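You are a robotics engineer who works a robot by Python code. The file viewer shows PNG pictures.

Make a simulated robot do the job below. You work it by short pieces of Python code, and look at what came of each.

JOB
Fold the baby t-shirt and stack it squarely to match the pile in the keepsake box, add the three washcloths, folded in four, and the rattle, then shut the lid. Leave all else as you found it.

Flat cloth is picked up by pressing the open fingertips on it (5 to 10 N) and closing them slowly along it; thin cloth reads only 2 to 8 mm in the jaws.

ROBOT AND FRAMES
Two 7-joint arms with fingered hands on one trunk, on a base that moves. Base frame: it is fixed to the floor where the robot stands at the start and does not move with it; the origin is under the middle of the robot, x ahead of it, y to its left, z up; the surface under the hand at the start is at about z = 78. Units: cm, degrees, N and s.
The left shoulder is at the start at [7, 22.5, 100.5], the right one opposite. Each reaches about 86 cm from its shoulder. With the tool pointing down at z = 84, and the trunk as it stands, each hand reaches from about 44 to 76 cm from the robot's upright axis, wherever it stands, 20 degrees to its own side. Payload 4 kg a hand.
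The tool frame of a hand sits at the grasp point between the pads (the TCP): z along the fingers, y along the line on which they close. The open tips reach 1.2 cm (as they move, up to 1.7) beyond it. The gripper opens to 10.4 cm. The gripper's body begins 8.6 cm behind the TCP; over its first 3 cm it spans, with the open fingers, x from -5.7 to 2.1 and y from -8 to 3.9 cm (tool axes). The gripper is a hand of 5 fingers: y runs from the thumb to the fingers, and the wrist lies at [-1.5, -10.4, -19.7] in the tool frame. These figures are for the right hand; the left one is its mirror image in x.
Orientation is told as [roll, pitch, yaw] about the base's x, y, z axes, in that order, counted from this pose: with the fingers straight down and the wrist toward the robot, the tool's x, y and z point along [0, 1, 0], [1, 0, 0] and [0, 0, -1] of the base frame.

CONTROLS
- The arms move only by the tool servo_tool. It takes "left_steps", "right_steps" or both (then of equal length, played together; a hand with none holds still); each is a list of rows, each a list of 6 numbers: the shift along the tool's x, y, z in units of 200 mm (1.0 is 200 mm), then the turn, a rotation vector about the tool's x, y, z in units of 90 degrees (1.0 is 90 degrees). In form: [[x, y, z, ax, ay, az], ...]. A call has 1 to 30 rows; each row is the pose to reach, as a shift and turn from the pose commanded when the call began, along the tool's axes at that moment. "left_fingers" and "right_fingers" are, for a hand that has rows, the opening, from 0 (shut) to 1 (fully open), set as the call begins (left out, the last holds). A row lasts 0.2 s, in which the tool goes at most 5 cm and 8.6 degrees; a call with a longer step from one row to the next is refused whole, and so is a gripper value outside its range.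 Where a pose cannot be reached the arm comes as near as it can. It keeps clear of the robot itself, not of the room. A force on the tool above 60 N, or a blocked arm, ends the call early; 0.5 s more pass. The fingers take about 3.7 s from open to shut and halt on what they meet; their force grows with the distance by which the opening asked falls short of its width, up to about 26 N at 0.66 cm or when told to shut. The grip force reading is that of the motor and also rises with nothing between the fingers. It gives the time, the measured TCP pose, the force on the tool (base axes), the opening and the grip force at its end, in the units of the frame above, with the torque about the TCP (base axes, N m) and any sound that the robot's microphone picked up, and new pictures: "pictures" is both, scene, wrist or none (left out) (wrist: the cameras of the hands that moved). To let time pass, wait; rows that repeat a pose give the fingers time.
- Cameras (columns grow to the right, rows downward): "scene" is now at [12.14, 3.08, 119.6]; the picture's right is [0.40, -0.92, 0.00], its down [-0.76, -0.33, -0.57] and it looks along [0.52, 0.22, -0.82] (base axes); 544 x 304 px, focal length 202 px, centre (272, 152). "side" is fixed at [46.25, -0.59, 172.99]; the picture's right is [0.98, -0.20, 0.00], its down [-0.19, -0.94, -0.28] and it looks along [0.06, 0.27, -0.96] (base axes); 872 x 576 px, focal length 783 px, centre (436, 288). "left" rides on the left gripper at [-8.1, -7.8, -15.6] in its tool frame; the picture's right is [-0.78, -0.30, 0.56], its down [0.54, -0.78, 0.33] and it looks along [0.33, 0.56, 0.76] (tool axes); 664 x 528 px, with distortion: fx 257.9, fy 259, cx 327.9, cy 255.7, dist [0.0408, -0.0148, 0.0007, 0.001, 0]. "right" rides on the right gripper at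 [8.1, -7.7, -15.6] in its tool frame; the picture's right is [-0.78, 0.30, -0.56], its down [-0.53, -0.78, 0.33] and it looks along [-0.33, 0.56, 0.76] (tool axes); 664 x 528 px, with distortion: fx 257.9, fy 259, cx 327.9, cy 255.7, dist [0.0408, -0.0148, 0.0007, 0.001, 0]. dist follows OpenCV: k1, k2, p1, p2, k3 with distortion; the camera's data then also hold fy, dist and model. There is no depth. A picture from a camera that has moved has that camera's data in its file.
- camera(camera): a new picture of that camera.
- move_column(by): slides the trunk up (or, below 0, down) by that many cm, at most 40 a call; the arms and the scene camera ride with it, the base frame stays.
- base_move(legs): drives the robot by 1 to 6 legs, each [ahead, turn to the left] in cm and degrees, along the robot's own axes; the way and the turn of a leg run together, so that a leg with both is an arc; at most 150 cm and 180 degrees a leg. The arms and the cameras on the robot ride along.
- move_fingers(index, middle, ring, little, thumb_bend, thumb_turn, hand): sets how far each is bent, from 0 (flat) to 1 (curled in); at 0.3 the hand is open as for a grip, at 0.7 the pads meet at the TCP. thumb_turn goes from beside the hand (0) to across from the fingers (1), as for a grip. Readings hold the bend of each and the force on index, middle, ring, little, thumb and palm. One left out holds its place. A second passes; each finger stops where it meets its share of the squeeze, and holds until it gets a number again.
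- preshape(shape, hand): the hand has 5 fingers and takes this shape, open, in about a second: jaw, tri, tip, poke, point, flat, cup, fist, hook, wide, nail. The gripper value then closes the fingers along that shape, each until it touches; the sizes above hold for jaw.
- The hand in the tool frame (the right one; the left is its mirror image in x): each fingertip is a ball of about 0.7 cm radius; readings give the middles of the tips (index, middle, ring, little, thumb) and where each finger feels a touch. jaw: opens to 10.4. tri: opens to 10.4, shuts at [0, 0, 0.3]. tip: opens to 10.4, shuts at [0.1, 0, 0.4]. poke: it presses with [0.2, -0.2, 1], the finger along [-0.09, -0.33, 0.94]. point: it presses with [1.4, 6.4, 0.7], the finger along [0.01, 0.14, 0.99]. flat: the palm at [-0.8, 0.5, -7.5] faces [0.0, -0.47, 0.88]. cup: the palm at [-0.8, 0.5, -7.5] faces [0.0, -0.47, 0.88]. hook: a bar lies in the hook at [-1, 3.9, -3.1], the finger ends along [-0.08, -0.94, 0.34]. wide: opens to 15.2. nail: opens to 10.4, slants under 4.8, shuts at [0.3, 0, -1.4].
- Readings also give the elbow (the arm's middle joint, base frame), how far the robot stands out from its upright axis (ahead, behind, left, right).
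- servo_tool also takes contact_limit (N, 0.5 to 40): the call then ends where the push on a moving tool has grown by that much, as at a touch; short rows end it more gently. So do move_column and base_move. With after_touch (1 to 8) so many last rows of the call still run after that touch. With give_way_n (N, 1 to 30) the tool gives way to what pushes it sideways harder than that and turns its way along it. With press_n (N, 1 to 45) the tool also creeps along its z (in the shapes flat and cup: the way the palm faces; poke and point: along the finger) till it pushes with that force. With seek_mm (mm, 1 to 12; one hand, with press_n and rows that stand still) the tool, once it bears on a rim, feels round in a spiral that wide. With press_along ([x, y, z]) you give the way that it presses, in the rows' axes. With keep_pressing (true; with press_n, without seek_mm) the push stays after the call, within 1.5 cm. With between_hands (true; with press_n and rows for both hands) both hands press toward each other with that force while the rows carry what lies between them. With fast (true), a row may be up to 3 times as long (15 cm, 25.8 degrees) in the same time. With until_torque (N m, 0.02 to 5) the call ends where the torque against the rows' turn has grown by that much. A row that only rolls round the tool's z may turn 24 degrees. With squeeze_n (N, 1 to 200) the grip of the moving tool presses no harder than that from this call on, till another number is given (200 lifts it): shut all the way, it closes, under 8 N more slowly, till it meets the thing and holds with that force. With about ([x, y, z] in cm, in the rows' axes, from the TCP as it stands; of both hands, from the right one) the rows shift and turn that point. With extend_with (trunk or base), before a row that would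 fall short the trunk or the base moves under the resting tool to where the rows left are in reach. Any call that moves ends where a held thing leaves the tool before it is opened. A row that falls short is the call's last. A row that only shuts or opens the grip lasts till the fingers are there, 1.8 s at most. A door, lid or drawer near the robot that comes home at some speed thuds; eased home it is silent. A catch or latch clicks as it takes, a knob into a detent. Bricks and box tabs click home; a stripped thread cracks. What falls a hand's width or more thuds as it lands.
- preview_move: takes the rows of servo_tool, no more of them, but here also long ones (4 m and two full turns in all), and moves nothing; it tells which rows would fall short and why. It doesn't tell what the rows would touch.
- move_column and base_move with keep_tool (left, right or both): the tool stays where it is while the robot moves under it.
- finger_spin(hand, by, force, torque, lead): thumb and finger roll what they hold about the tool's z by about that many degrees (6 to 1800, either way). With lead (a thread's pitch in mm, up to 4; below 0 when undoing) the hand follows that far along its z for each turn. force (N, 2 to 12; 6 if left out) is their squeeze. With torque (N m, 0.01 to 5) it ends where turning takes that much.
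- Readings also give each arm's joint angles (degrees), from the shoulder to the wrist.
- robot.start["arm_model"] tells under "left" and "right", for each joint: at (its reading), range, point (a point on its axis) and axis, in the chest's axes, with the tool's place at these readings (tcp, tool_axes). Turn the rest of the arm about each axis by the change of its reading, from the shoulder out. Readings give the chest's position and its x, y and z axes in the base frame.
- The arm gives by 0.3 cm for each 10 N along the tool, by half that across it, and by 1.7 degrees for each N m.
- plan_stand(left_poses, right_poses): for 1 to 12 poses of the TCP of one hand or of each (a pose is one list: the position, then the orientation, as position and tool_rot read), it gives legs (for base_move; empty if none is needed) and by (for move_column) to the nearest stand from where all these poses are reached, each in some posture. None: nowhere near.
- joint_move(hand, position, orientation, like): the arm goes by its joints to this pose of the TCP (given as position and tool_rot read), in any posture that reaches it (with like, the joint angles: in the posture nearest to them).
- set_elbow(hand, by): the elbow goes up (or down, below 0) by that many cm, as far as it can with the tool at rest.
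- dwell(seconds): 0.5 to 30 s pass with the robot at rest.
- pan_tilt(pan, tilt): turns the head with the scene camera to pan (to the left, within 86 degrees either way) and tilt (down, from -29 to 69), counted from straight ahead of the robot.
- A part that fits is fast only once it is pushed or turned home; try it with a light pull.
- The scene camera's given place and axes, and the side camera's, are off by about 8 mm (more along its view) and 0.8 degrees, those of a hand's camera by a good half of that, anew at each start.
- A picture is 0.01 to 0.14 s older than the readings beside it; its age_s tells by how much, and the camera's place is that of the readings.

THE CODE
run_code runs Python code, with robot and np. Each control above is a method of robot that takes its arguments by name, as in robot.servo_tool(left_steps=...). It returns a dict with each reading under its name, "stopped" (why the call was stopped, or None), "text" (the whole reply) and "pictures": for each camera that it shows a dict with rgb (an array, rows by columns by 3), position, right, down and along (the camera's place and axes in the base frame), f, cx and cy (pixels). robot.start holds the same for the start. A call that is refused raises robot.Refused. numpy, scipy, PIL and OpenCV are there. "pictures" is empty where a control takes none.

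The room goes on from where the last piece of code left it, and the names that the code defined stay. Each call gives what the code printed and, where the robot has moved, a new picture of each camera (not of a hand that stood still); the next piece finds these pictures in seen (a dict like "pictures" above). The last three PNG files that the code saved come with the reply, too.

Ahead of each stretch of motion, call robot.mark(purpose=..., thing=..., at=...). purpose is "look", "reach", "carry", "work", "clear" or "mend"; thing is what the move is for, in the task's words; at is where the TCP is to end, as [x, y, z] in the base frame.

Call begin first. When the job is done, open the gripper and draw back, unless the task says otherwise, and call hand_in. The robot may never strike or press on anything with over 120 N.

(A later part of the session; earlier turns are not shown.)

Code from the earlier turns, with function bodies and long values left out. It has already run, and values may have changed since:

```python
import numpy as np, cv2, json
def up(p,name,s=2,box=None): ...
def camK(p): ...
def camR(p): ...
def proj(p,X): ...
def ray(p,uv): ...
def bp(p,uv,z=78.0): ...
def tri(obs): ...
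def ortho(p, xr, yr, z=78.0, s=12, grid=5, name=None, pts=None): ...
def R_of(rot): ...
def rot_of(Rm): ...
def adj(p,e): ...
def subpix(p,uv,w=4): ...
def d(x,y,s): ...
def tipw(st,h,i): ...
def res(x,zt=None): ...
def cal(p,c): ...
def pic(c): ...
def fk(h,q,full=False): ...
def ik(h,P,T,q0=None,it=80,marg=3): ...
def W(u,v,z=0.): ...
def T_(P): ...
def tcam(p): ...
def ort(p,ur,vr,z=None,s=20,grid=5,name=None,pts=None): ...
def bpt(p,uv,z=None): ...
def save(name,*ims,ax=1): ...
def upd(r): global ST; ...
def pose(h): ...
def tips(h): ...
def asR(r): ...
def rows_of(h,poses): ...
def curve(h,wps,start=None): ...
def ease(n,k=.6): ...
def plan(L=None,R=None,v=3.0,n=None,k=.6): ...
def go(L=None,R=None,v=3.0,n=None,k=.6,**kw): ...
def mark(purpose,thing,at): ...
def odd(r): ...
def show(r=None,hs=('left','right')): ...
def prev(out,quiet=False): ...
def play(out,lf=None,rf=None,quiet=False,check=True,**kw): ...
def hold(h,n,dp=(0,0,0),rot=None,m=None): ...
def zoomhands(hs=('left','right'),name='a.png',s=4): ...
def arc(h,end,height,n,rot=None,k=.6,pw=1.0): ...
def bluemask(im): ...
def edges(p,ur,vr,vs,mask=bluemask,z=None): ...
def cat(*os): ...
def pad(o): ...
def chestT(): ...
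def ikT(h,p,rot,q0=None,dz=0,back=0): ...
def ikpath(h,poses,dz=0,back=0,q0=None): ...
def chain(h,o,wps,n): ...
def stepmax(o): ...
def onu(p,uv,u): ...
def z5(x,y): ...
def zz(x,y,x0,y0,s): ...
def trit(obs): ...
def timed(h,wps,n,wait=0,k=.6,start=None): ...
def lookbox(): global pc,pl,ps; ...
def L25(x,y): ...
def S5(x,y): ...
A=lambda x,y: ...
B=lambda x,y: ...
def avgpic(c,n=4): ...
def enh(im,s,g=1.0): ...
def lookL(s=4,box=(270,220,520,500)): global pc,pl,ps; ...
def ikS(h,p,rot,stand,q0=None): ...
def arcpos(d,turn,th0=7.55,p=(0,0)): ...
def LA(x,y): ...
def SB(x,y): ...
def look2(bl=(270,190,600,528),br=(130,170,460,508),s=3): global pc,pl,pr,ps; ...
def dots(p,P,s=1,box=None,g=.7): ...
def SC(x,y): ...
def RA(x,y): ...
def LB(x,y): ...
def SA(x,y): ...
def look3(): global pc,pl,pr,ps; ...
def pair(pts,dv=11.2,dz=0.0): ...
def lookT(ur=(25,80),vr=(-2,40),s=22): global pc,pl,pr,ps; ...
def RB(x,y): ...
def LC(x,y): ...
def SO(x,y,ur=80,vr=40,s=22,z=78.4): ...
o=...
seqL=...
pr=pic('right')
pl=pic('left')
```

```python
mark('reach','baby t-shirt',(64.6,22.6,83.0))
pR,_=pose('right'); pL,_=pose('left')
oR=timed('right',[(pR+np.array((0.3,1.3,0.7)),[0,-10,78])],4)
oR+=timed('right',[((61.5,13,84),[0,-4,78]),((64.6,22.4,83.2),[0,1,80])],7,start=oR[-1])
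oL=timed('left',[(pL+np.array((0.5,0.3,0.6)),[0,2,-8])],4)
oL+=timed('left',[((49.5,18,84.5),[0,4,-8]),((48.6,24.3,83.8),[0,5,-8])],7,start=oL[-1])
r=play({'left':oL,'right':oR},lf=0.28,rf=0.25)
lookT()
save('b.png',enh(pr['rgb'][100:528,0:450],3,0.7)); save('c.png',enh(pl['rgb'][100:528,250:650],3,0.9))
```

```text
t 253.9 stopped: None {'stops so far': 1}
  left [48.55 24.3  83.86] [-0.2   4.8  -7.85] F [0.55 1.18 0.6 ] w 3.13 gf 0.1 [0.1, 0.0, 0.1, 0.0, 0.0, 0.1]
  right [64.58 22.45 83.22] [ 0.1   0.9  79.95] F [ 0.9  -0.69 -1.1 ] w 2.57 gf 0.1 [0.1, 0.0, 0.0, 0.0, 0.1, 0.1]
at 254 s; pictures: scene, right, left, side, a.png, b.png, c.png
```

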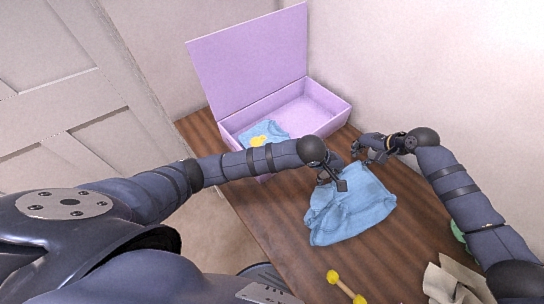

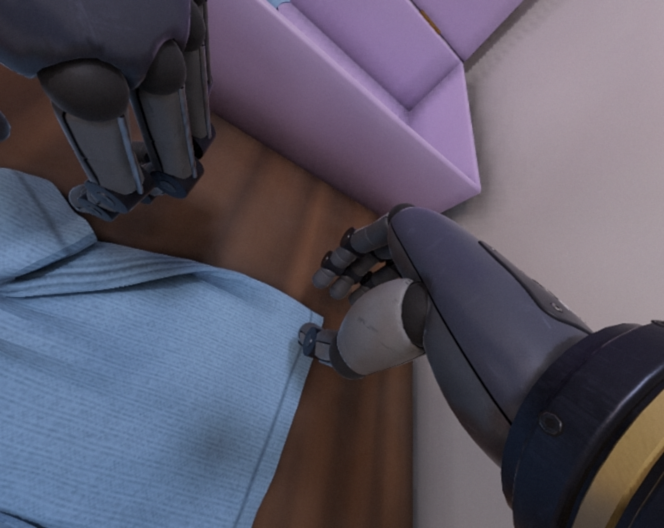

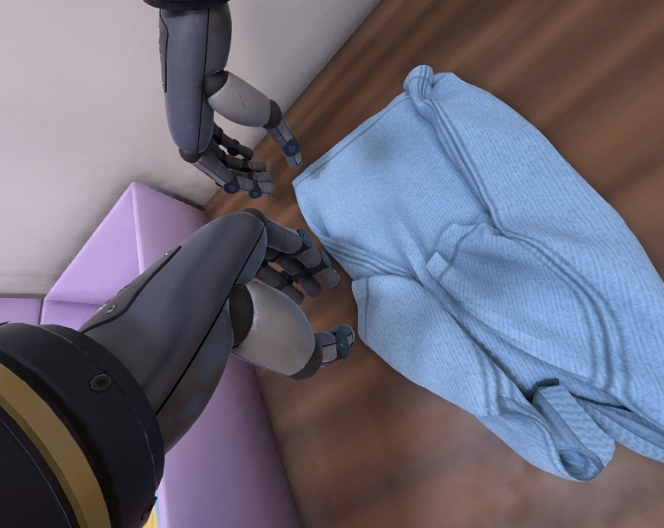

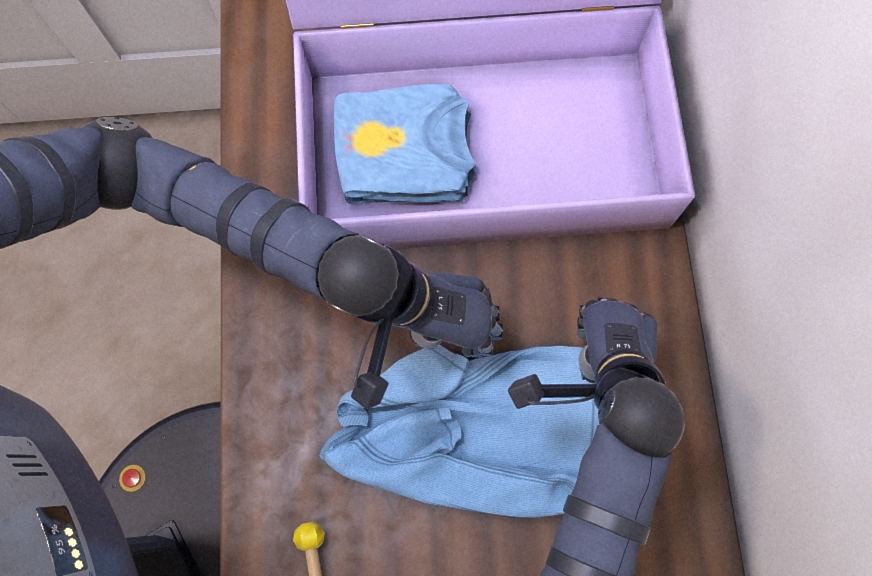

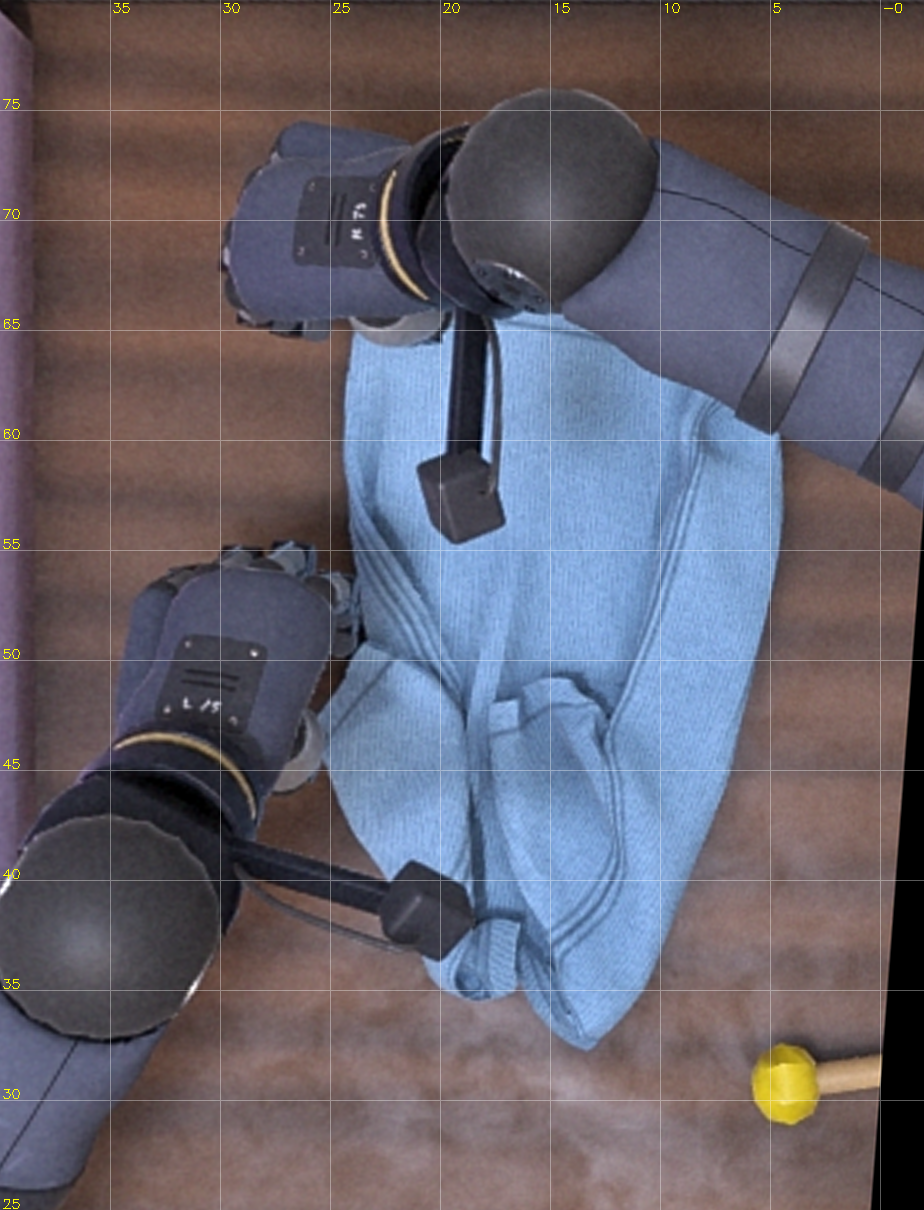

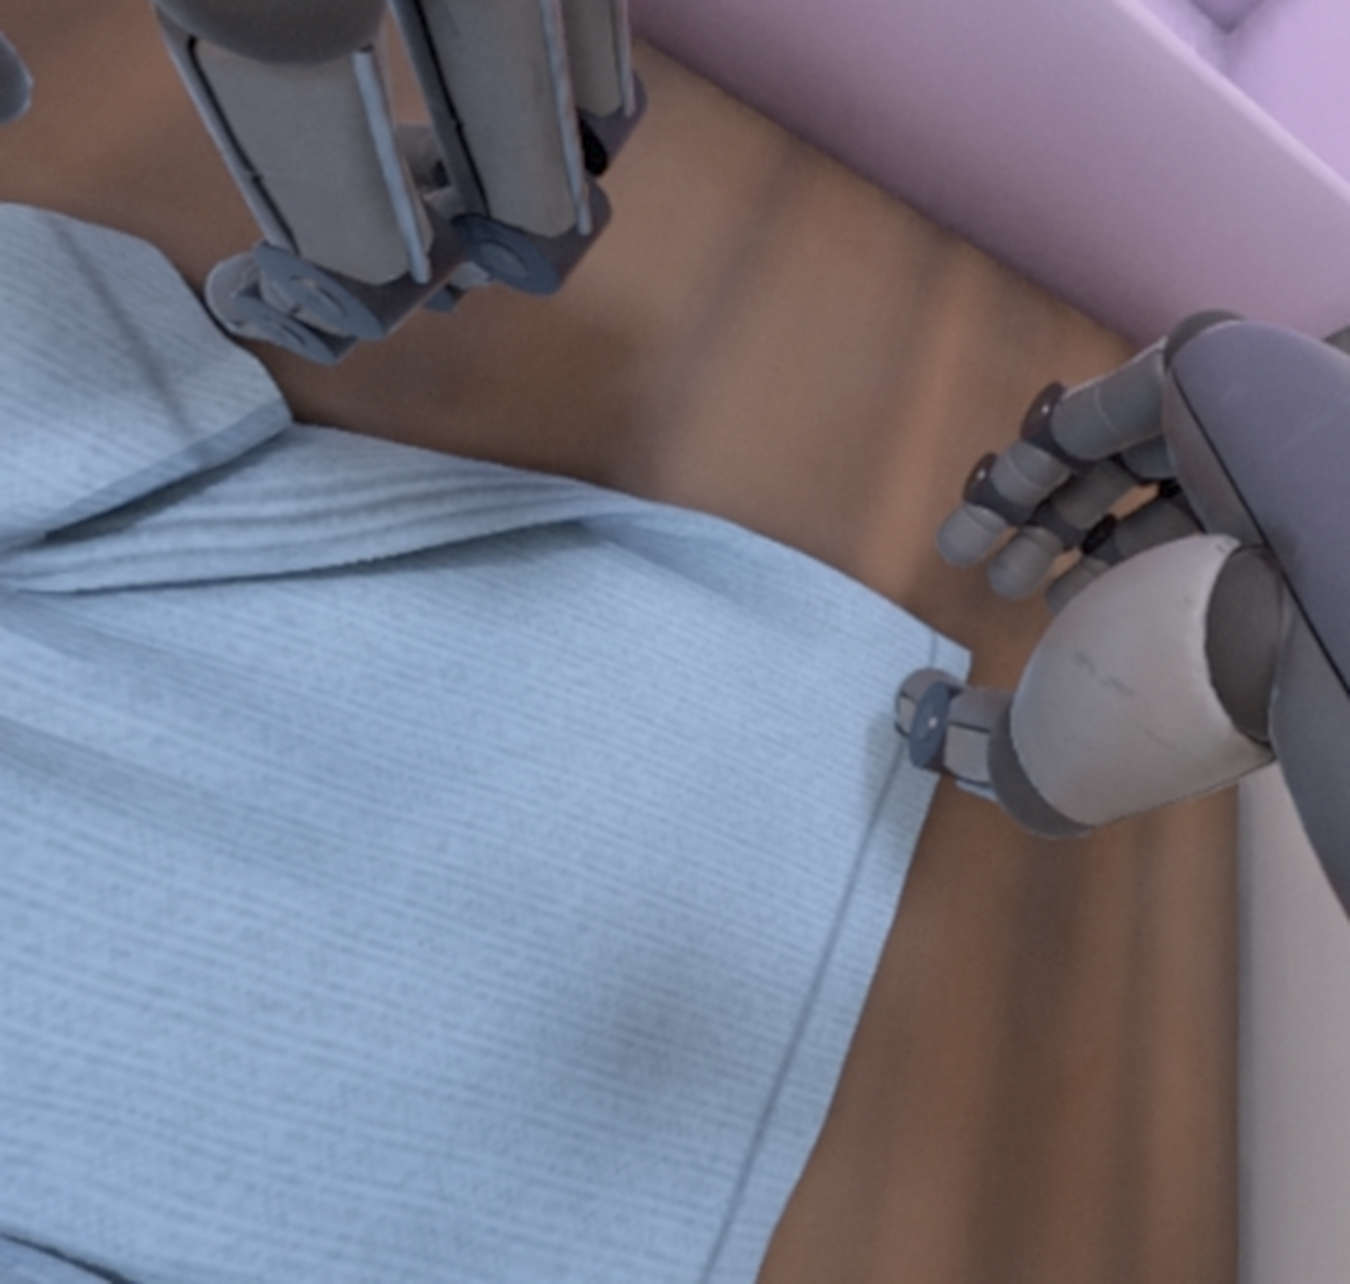

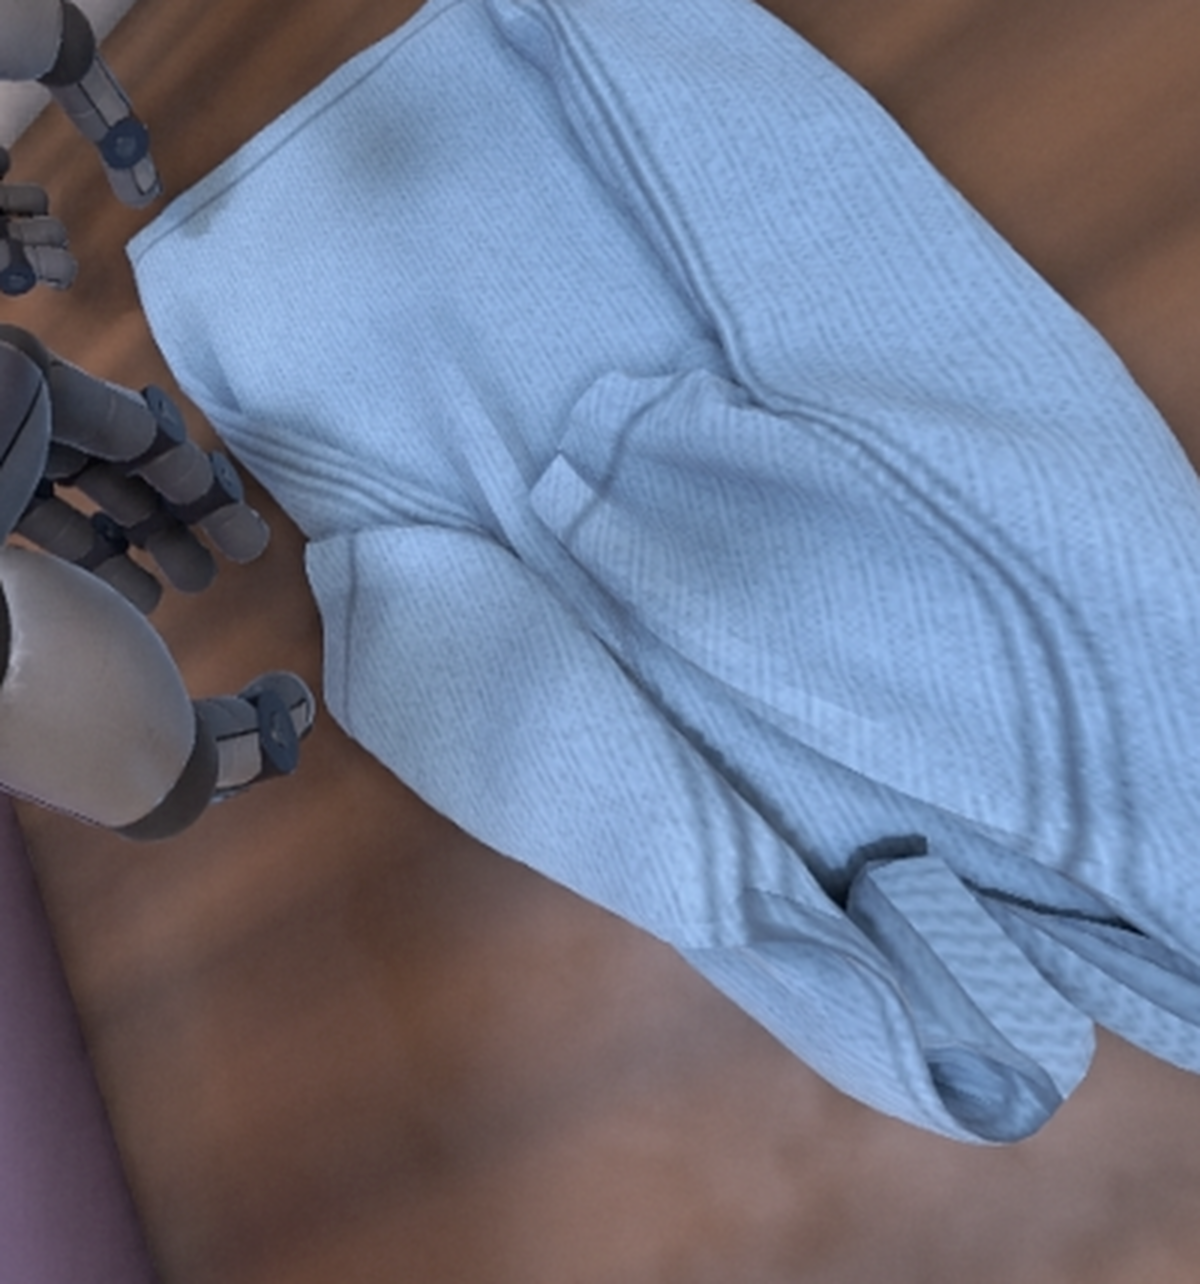

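```python
mark('reach','baby t-shirt',(64.6,22.8,79.4))
o=plan(L=[((47.8,24.5,80.1),[0,-1,8])],R=[((64.6,22.85,80.1),[0,-1,80])],n=5)
r=play(o,lf=0.32)
r=play({'left':hold('left',5),'right':hold('right',5)},press_n=8,check=False)
print(tips('left')); print(tips('right'))
r=play({'left':hold('left',8,(-1.3,-0.2,-.08),rot=[0,-4,8],m=6),'right':hold('right',8,(-0.17,-1.0,-.08),rot=[0,-4,80],m=5)},lf=0,rf=0)
lookT()
save('b.png',enh(pr['rgb'][50:478,0:450],3,0.7)); save('c.png',enh(pl['rgb'][100:528,250:650],3,0.9))
```

```text
t 255.4 stopped: None {'stops so far': 1}
  left [47.84 24.58 80.12] [ 0.5  -0.9   7.75] F [0.13 2.04 0.5 ] w 3.47 gf 0.2 [0.0, 0.0, 0.0, 0.1, 0.0, 0.1]
  right [64.65 22.8  80.04] [-0.2  -0.8  79.85] F [ 0.81  0.71 -1.4 ] w 2.57 gf 0.0 [0.1, 0.0, 0.0, 0.0, 0.0, 0.0]
t 256.9 stopped: None {'stops so far': 1}
  left [47.81 24.41 79.22] [ 0.4  -0.9   7.65] F [-0.39  2.17  9.8 ] w 3.38 gf 0.1 [0.1, 0.0, 0.0, 0.0, 0.0, 0.0]
  right [64.64 22.9  79.31] [-0.3  -0.8  79.85] F [-0.92 -1.43  9.  ] w 2.64 gf 0.1 [0.1, 0.0, 0.1, 0.0, 0.0, 0.1]
[[50.26 24.11 78.91]
 [49.95 25.83 78.92]
 [49.79 27.53 79.16]
 [49.77 28.96 80.52]
 [45.47 24.08 78.89]]
[[64.43 25.01 78.93]
 [66.14 24.69 78.88]
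 [67.65 24.46 79.31]
 [69.28 24.32 80.54]
 [64.26 20.79 78.99]]
t 259.0 stopped: None {'stops so far': 1}
  left [46.44 24.17 79.24] [-0.3  -4.1   8.15] F [-2.05  2.55  9.2 ] w 0.0 gf 26.0 [0.0, 0.0, 0.0, 0.0, 0.1, 0.0]
  right [64.43 21.82 79.29] [ 0.1  -4.2  79.85] F [-1.15 -0.46  8.7 ] w 0.0 gf 25.5 [0.0, 0.0, 0.0, 0.1, 0.0, 0.0]
at 260 s; pictures: scene, right, left, side, a.png, b.png, c.png
```

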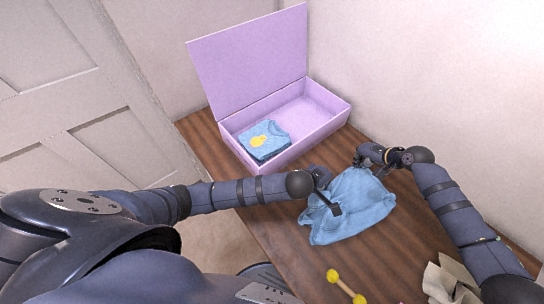

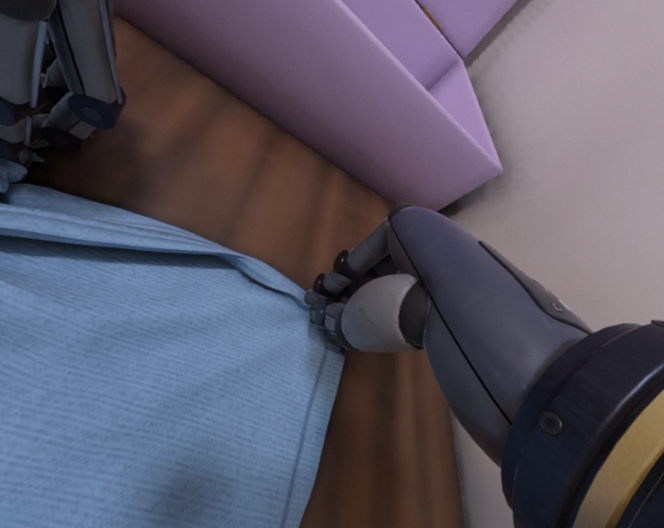

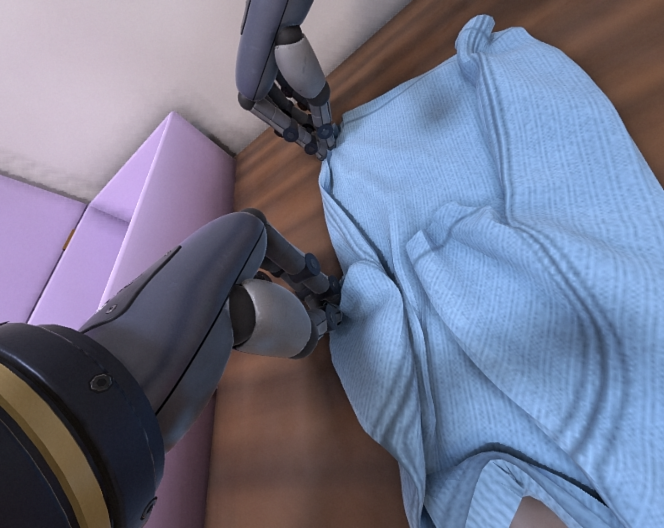

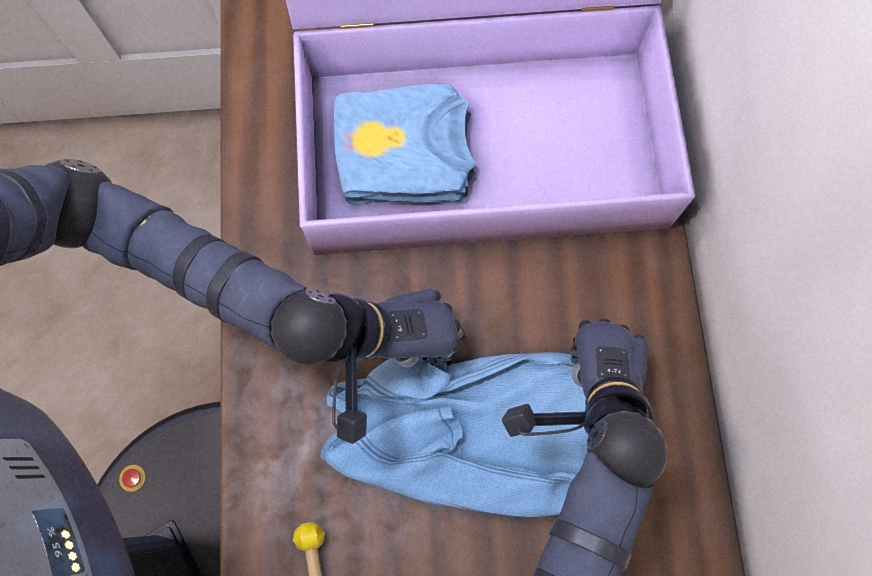

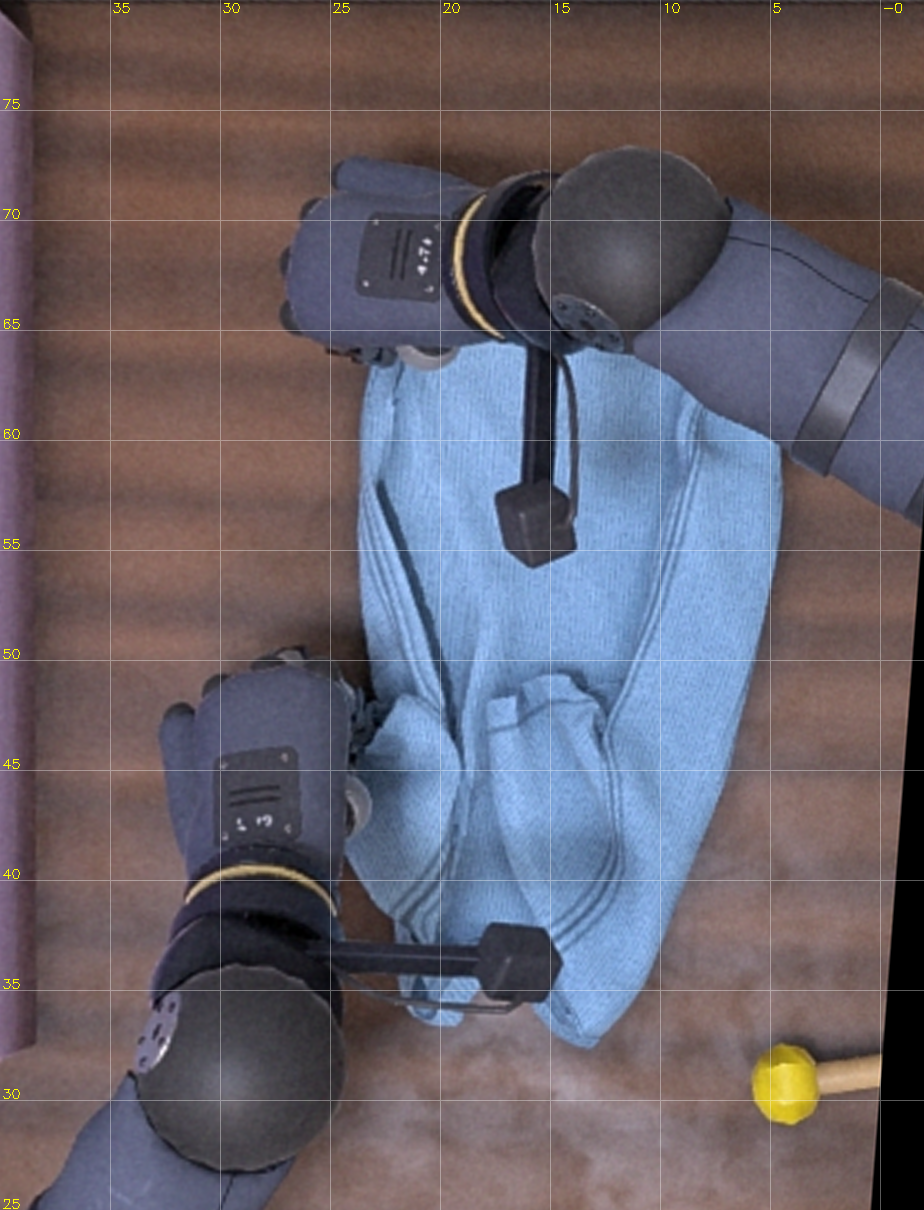

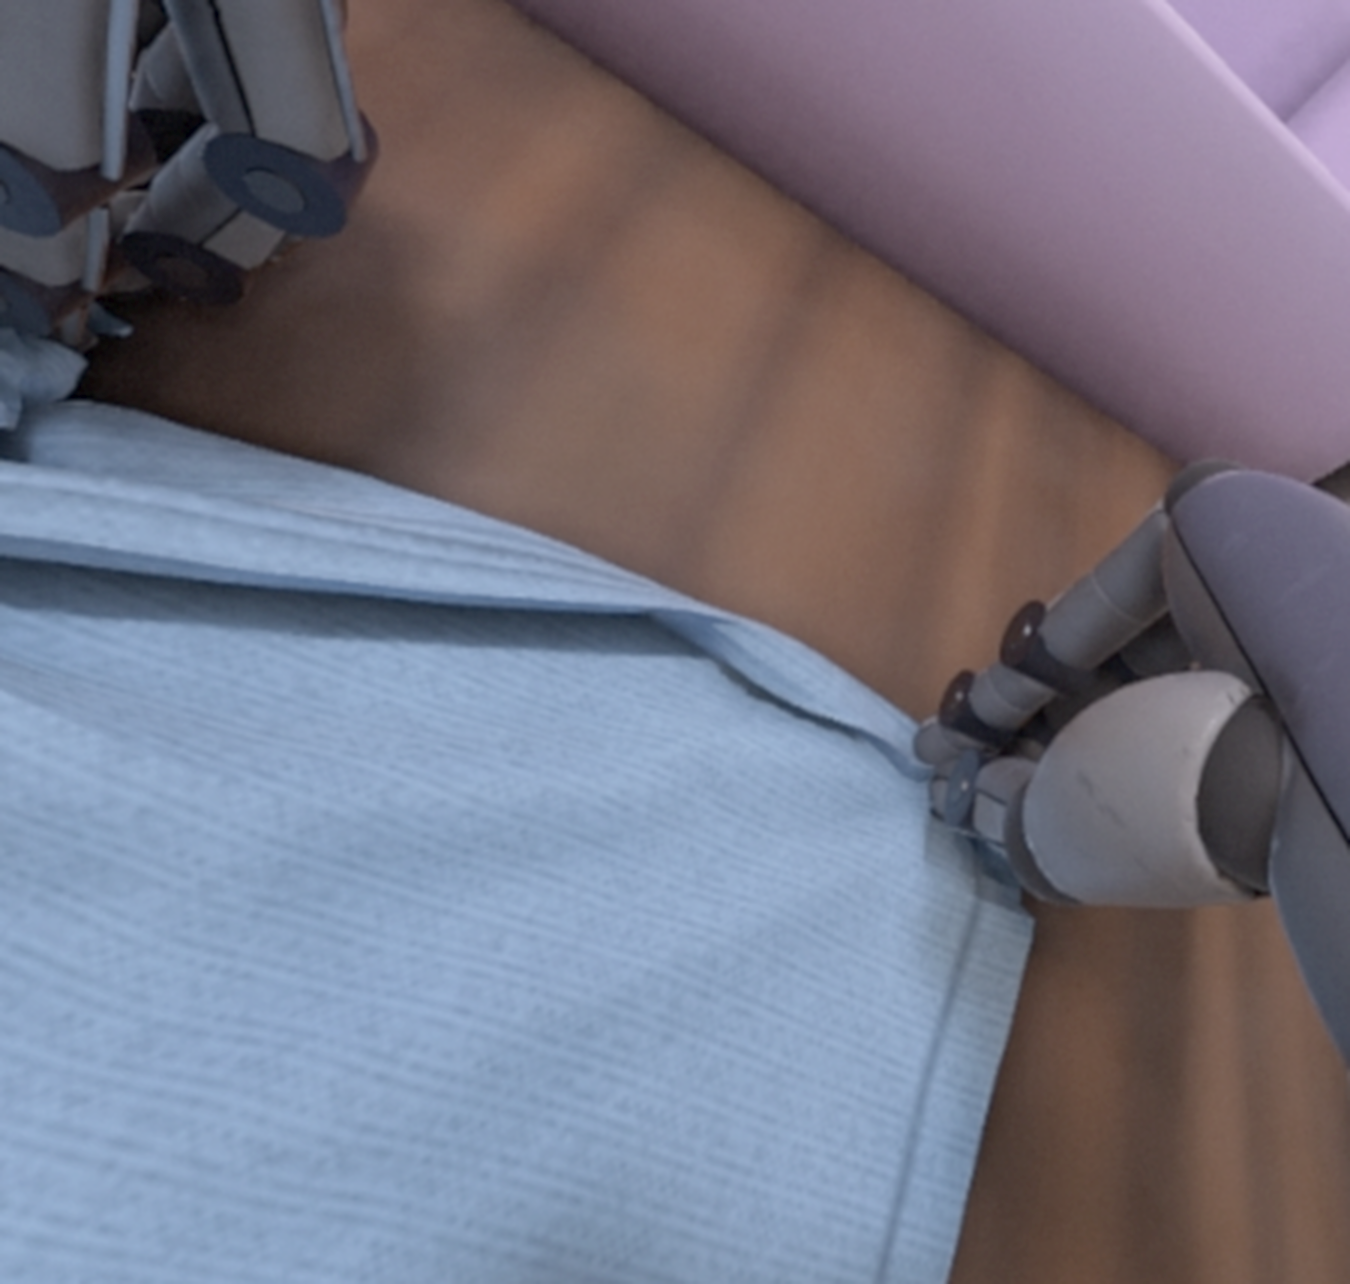

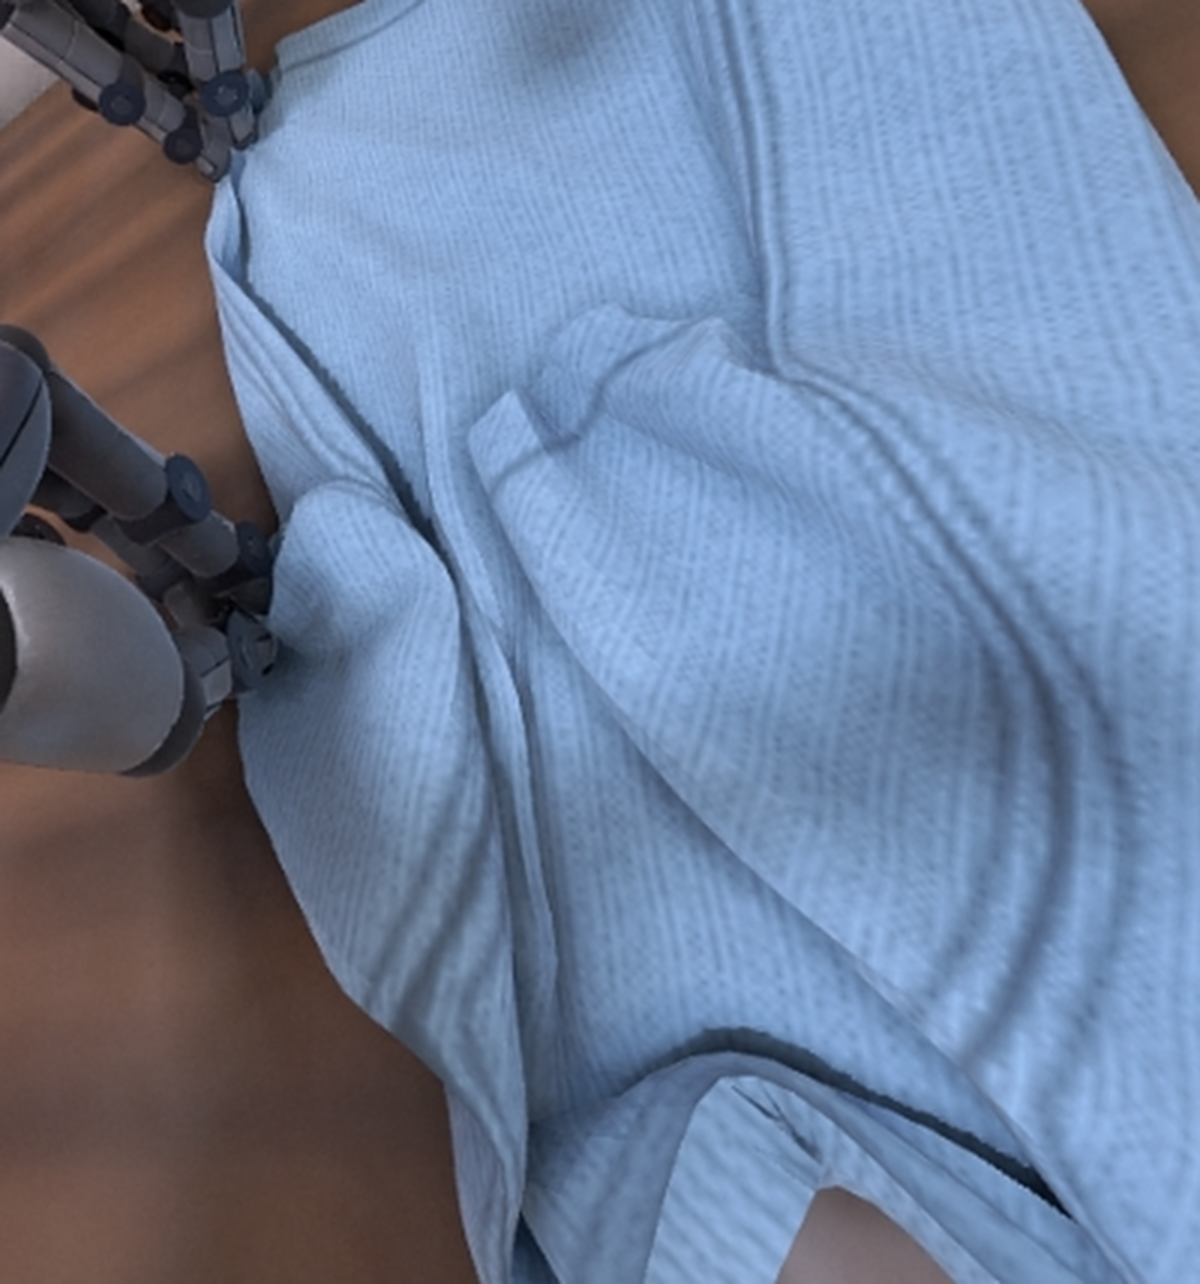

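```python
mark('work','baby t-shirt',(47.3,31.3,84.3))
r=go(L=[((46.8,27.0,82.3),[0,-4,2]),((47.3,31.3,84.3),[0,-4,-10])],n=7)
lookT()
save('b.png',enh(pr['rgb'][0:428,0:450],3,0.7)); save('c.png',enh(pl['rgb'][100:528,250:650],3,0.9))
```

```text
t 262.8 stopped: None {'stops so far': 1}
  left [47.36 31.37 83.74] [ 0.1  -3.9  -9.95] F [-0.1  1.5 -0.4] w 0.0 gf 25.6 [0.0, 0.0, 0.0, 0.0, 0.0, 0.0]
at 264 s; pictures: scene, left, side, a.png, b.png, c.png
```

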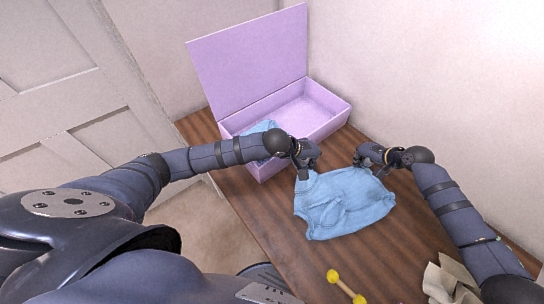

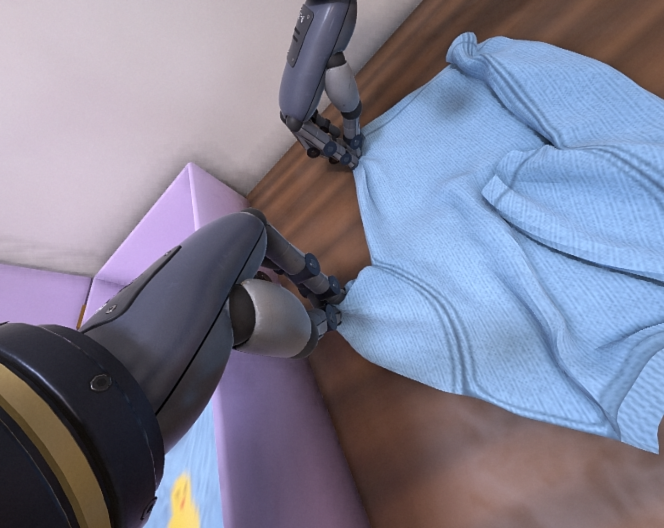

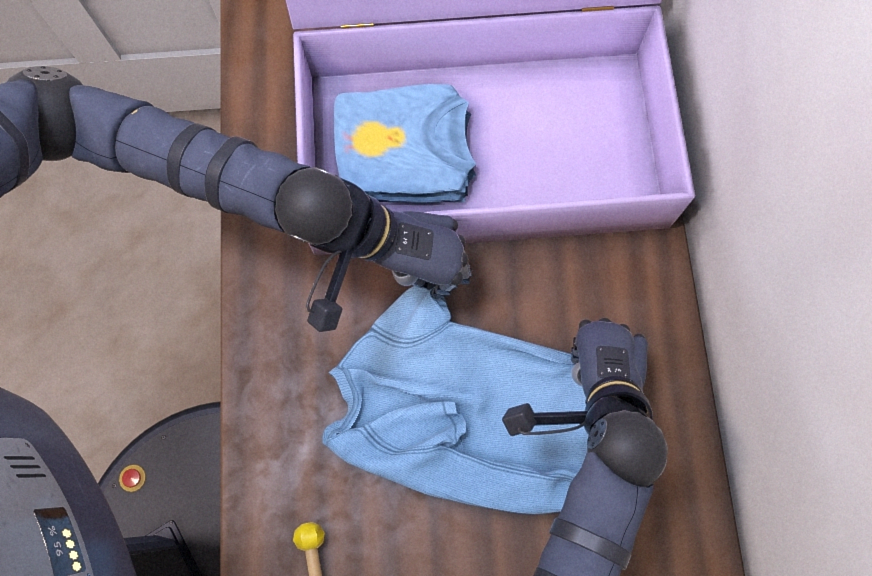

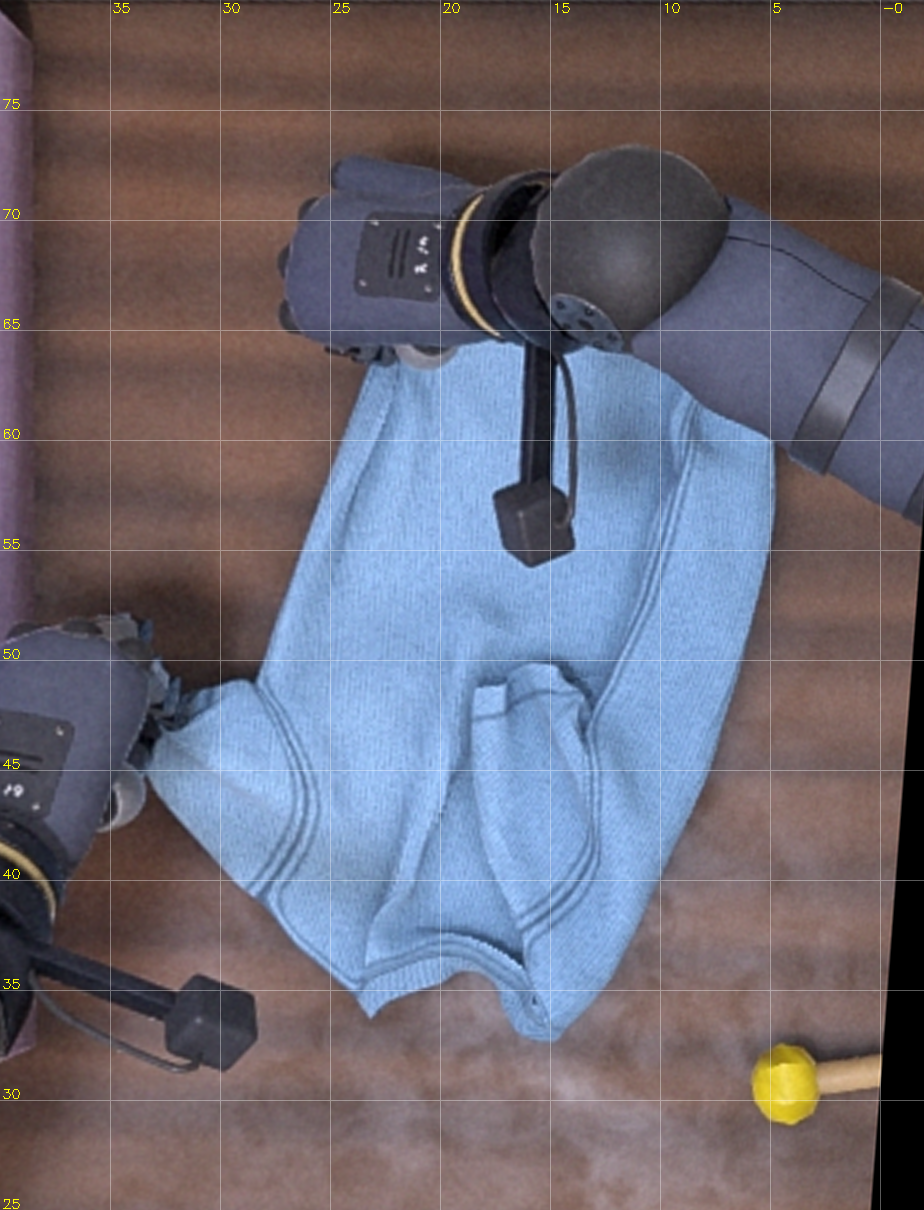

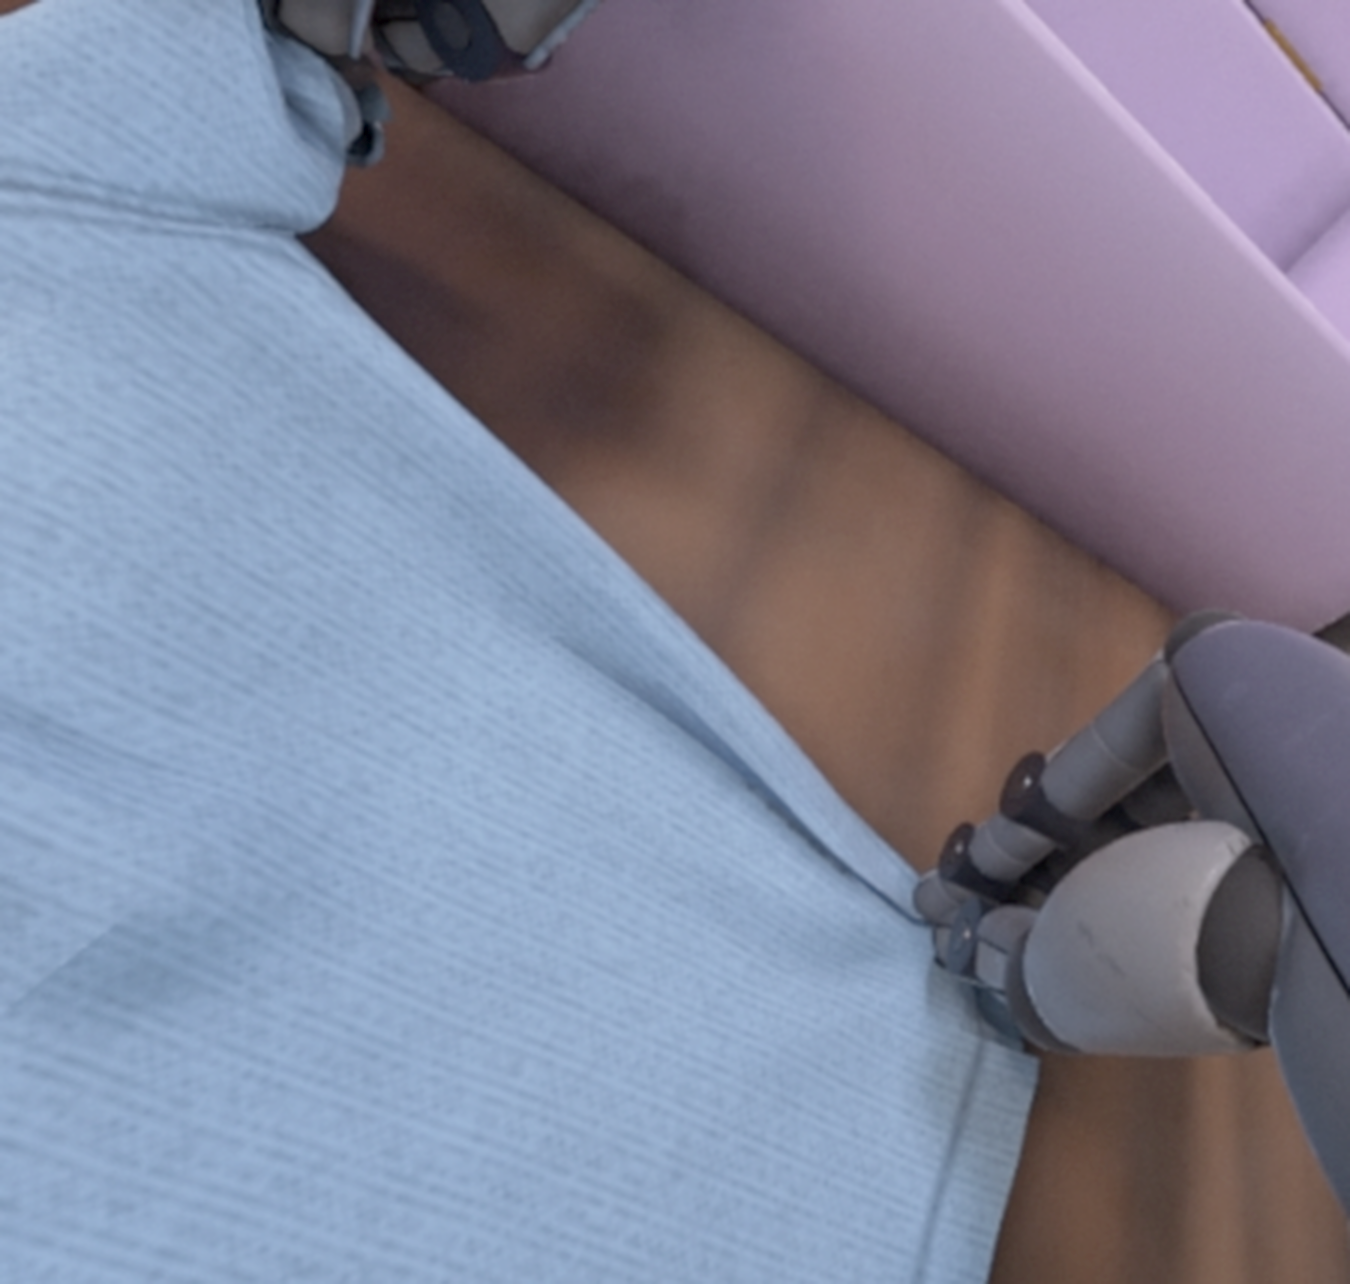

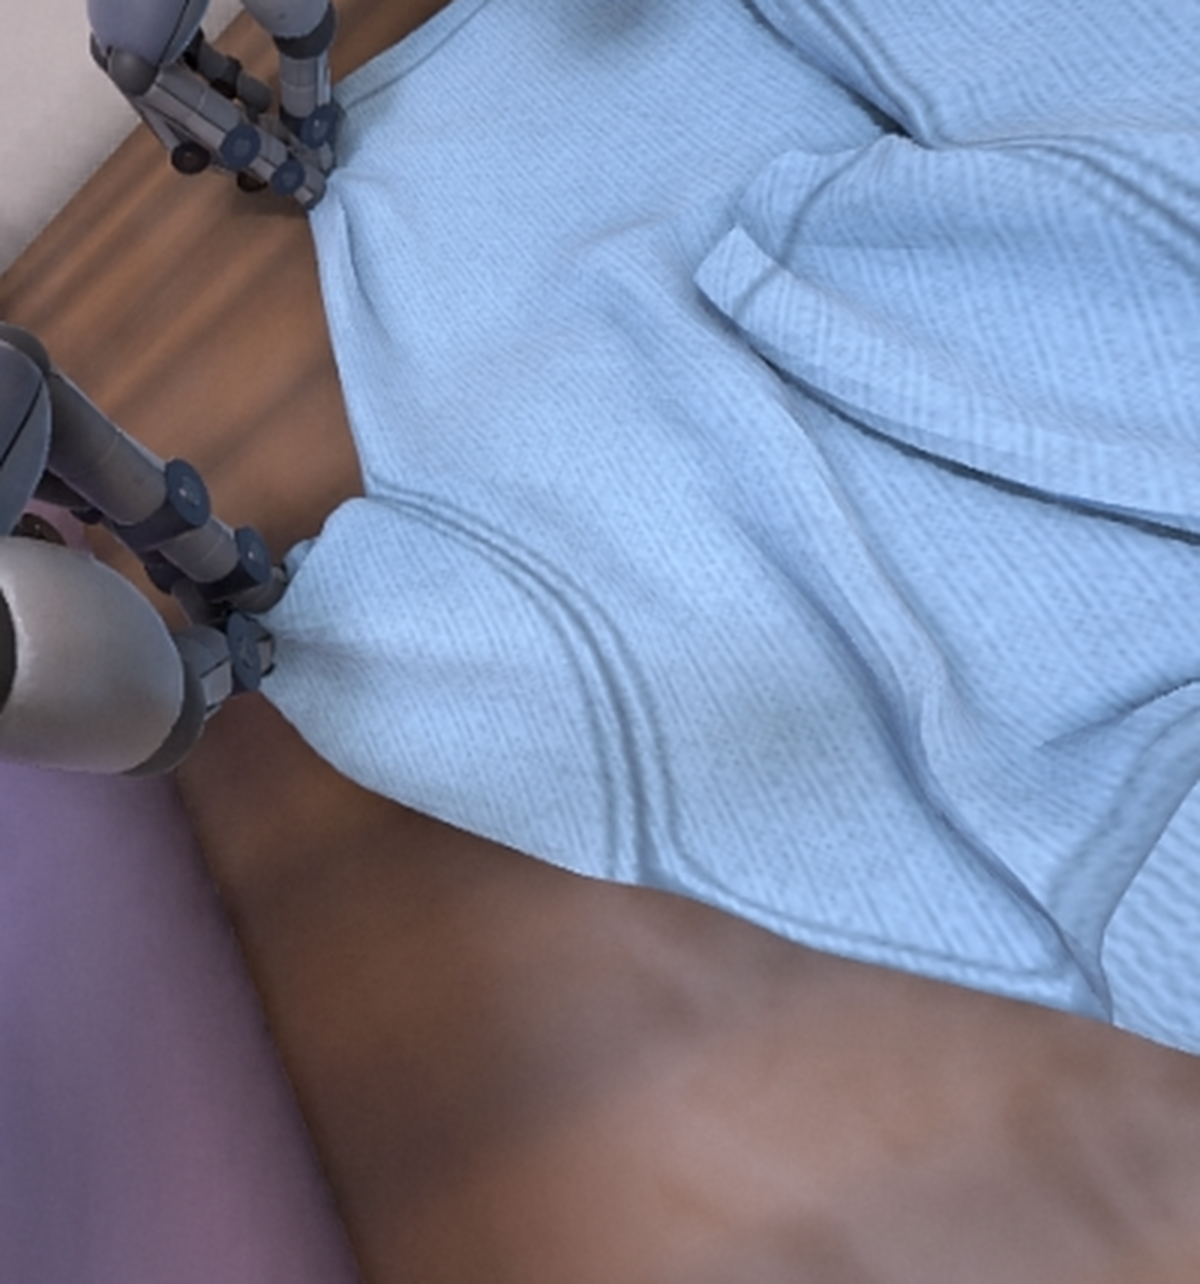

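```python
mark('work','baby t-shirt',(42.3,15.8,81.5))
n=12
oL=timed('left',[((46.2,28.0,86.3),[0,-3,-12]),((44.8,23.8,87.5),[0,-2,-14]),((43.3,19.0,85.8),[0,0,-15]),((42.3,15.8,82.0),[0,0,-15])],n)
oR=arc('right',(62.7,14.7,80.7),2.8,n,rot=[0,4,76])
r=play({'left':oL,'right':oR})
lookT()
save('b.png',enh(pr['rgb'][50:478,0:450],3,0.7)); save('c.png',enh(pl['rgb'][100:528,200:600],3,0.9))
```

```text
t 267.2 stopped: None {'stops so far': 1}
  left [42.32 15.9  81.93] [ -0.1   -0.1  -15.05] F [ 0.07  2.53 -0.6 ] w 0.0 gf 26.1 [0.1, 0.0, 0.1, 0.0, 0.0, 0.0]
  right [62.75 14.64 80.13] [ 0.4   3.9  76.15] F [0.07 0.21 0.4 ] w 0.0 gf 26.3 [0.1, 0.0, 0.0, 0.0, 0.0, 0.0]
at 268 s; pictures: scene, right, left, side, a.png, b.png, c.png
```

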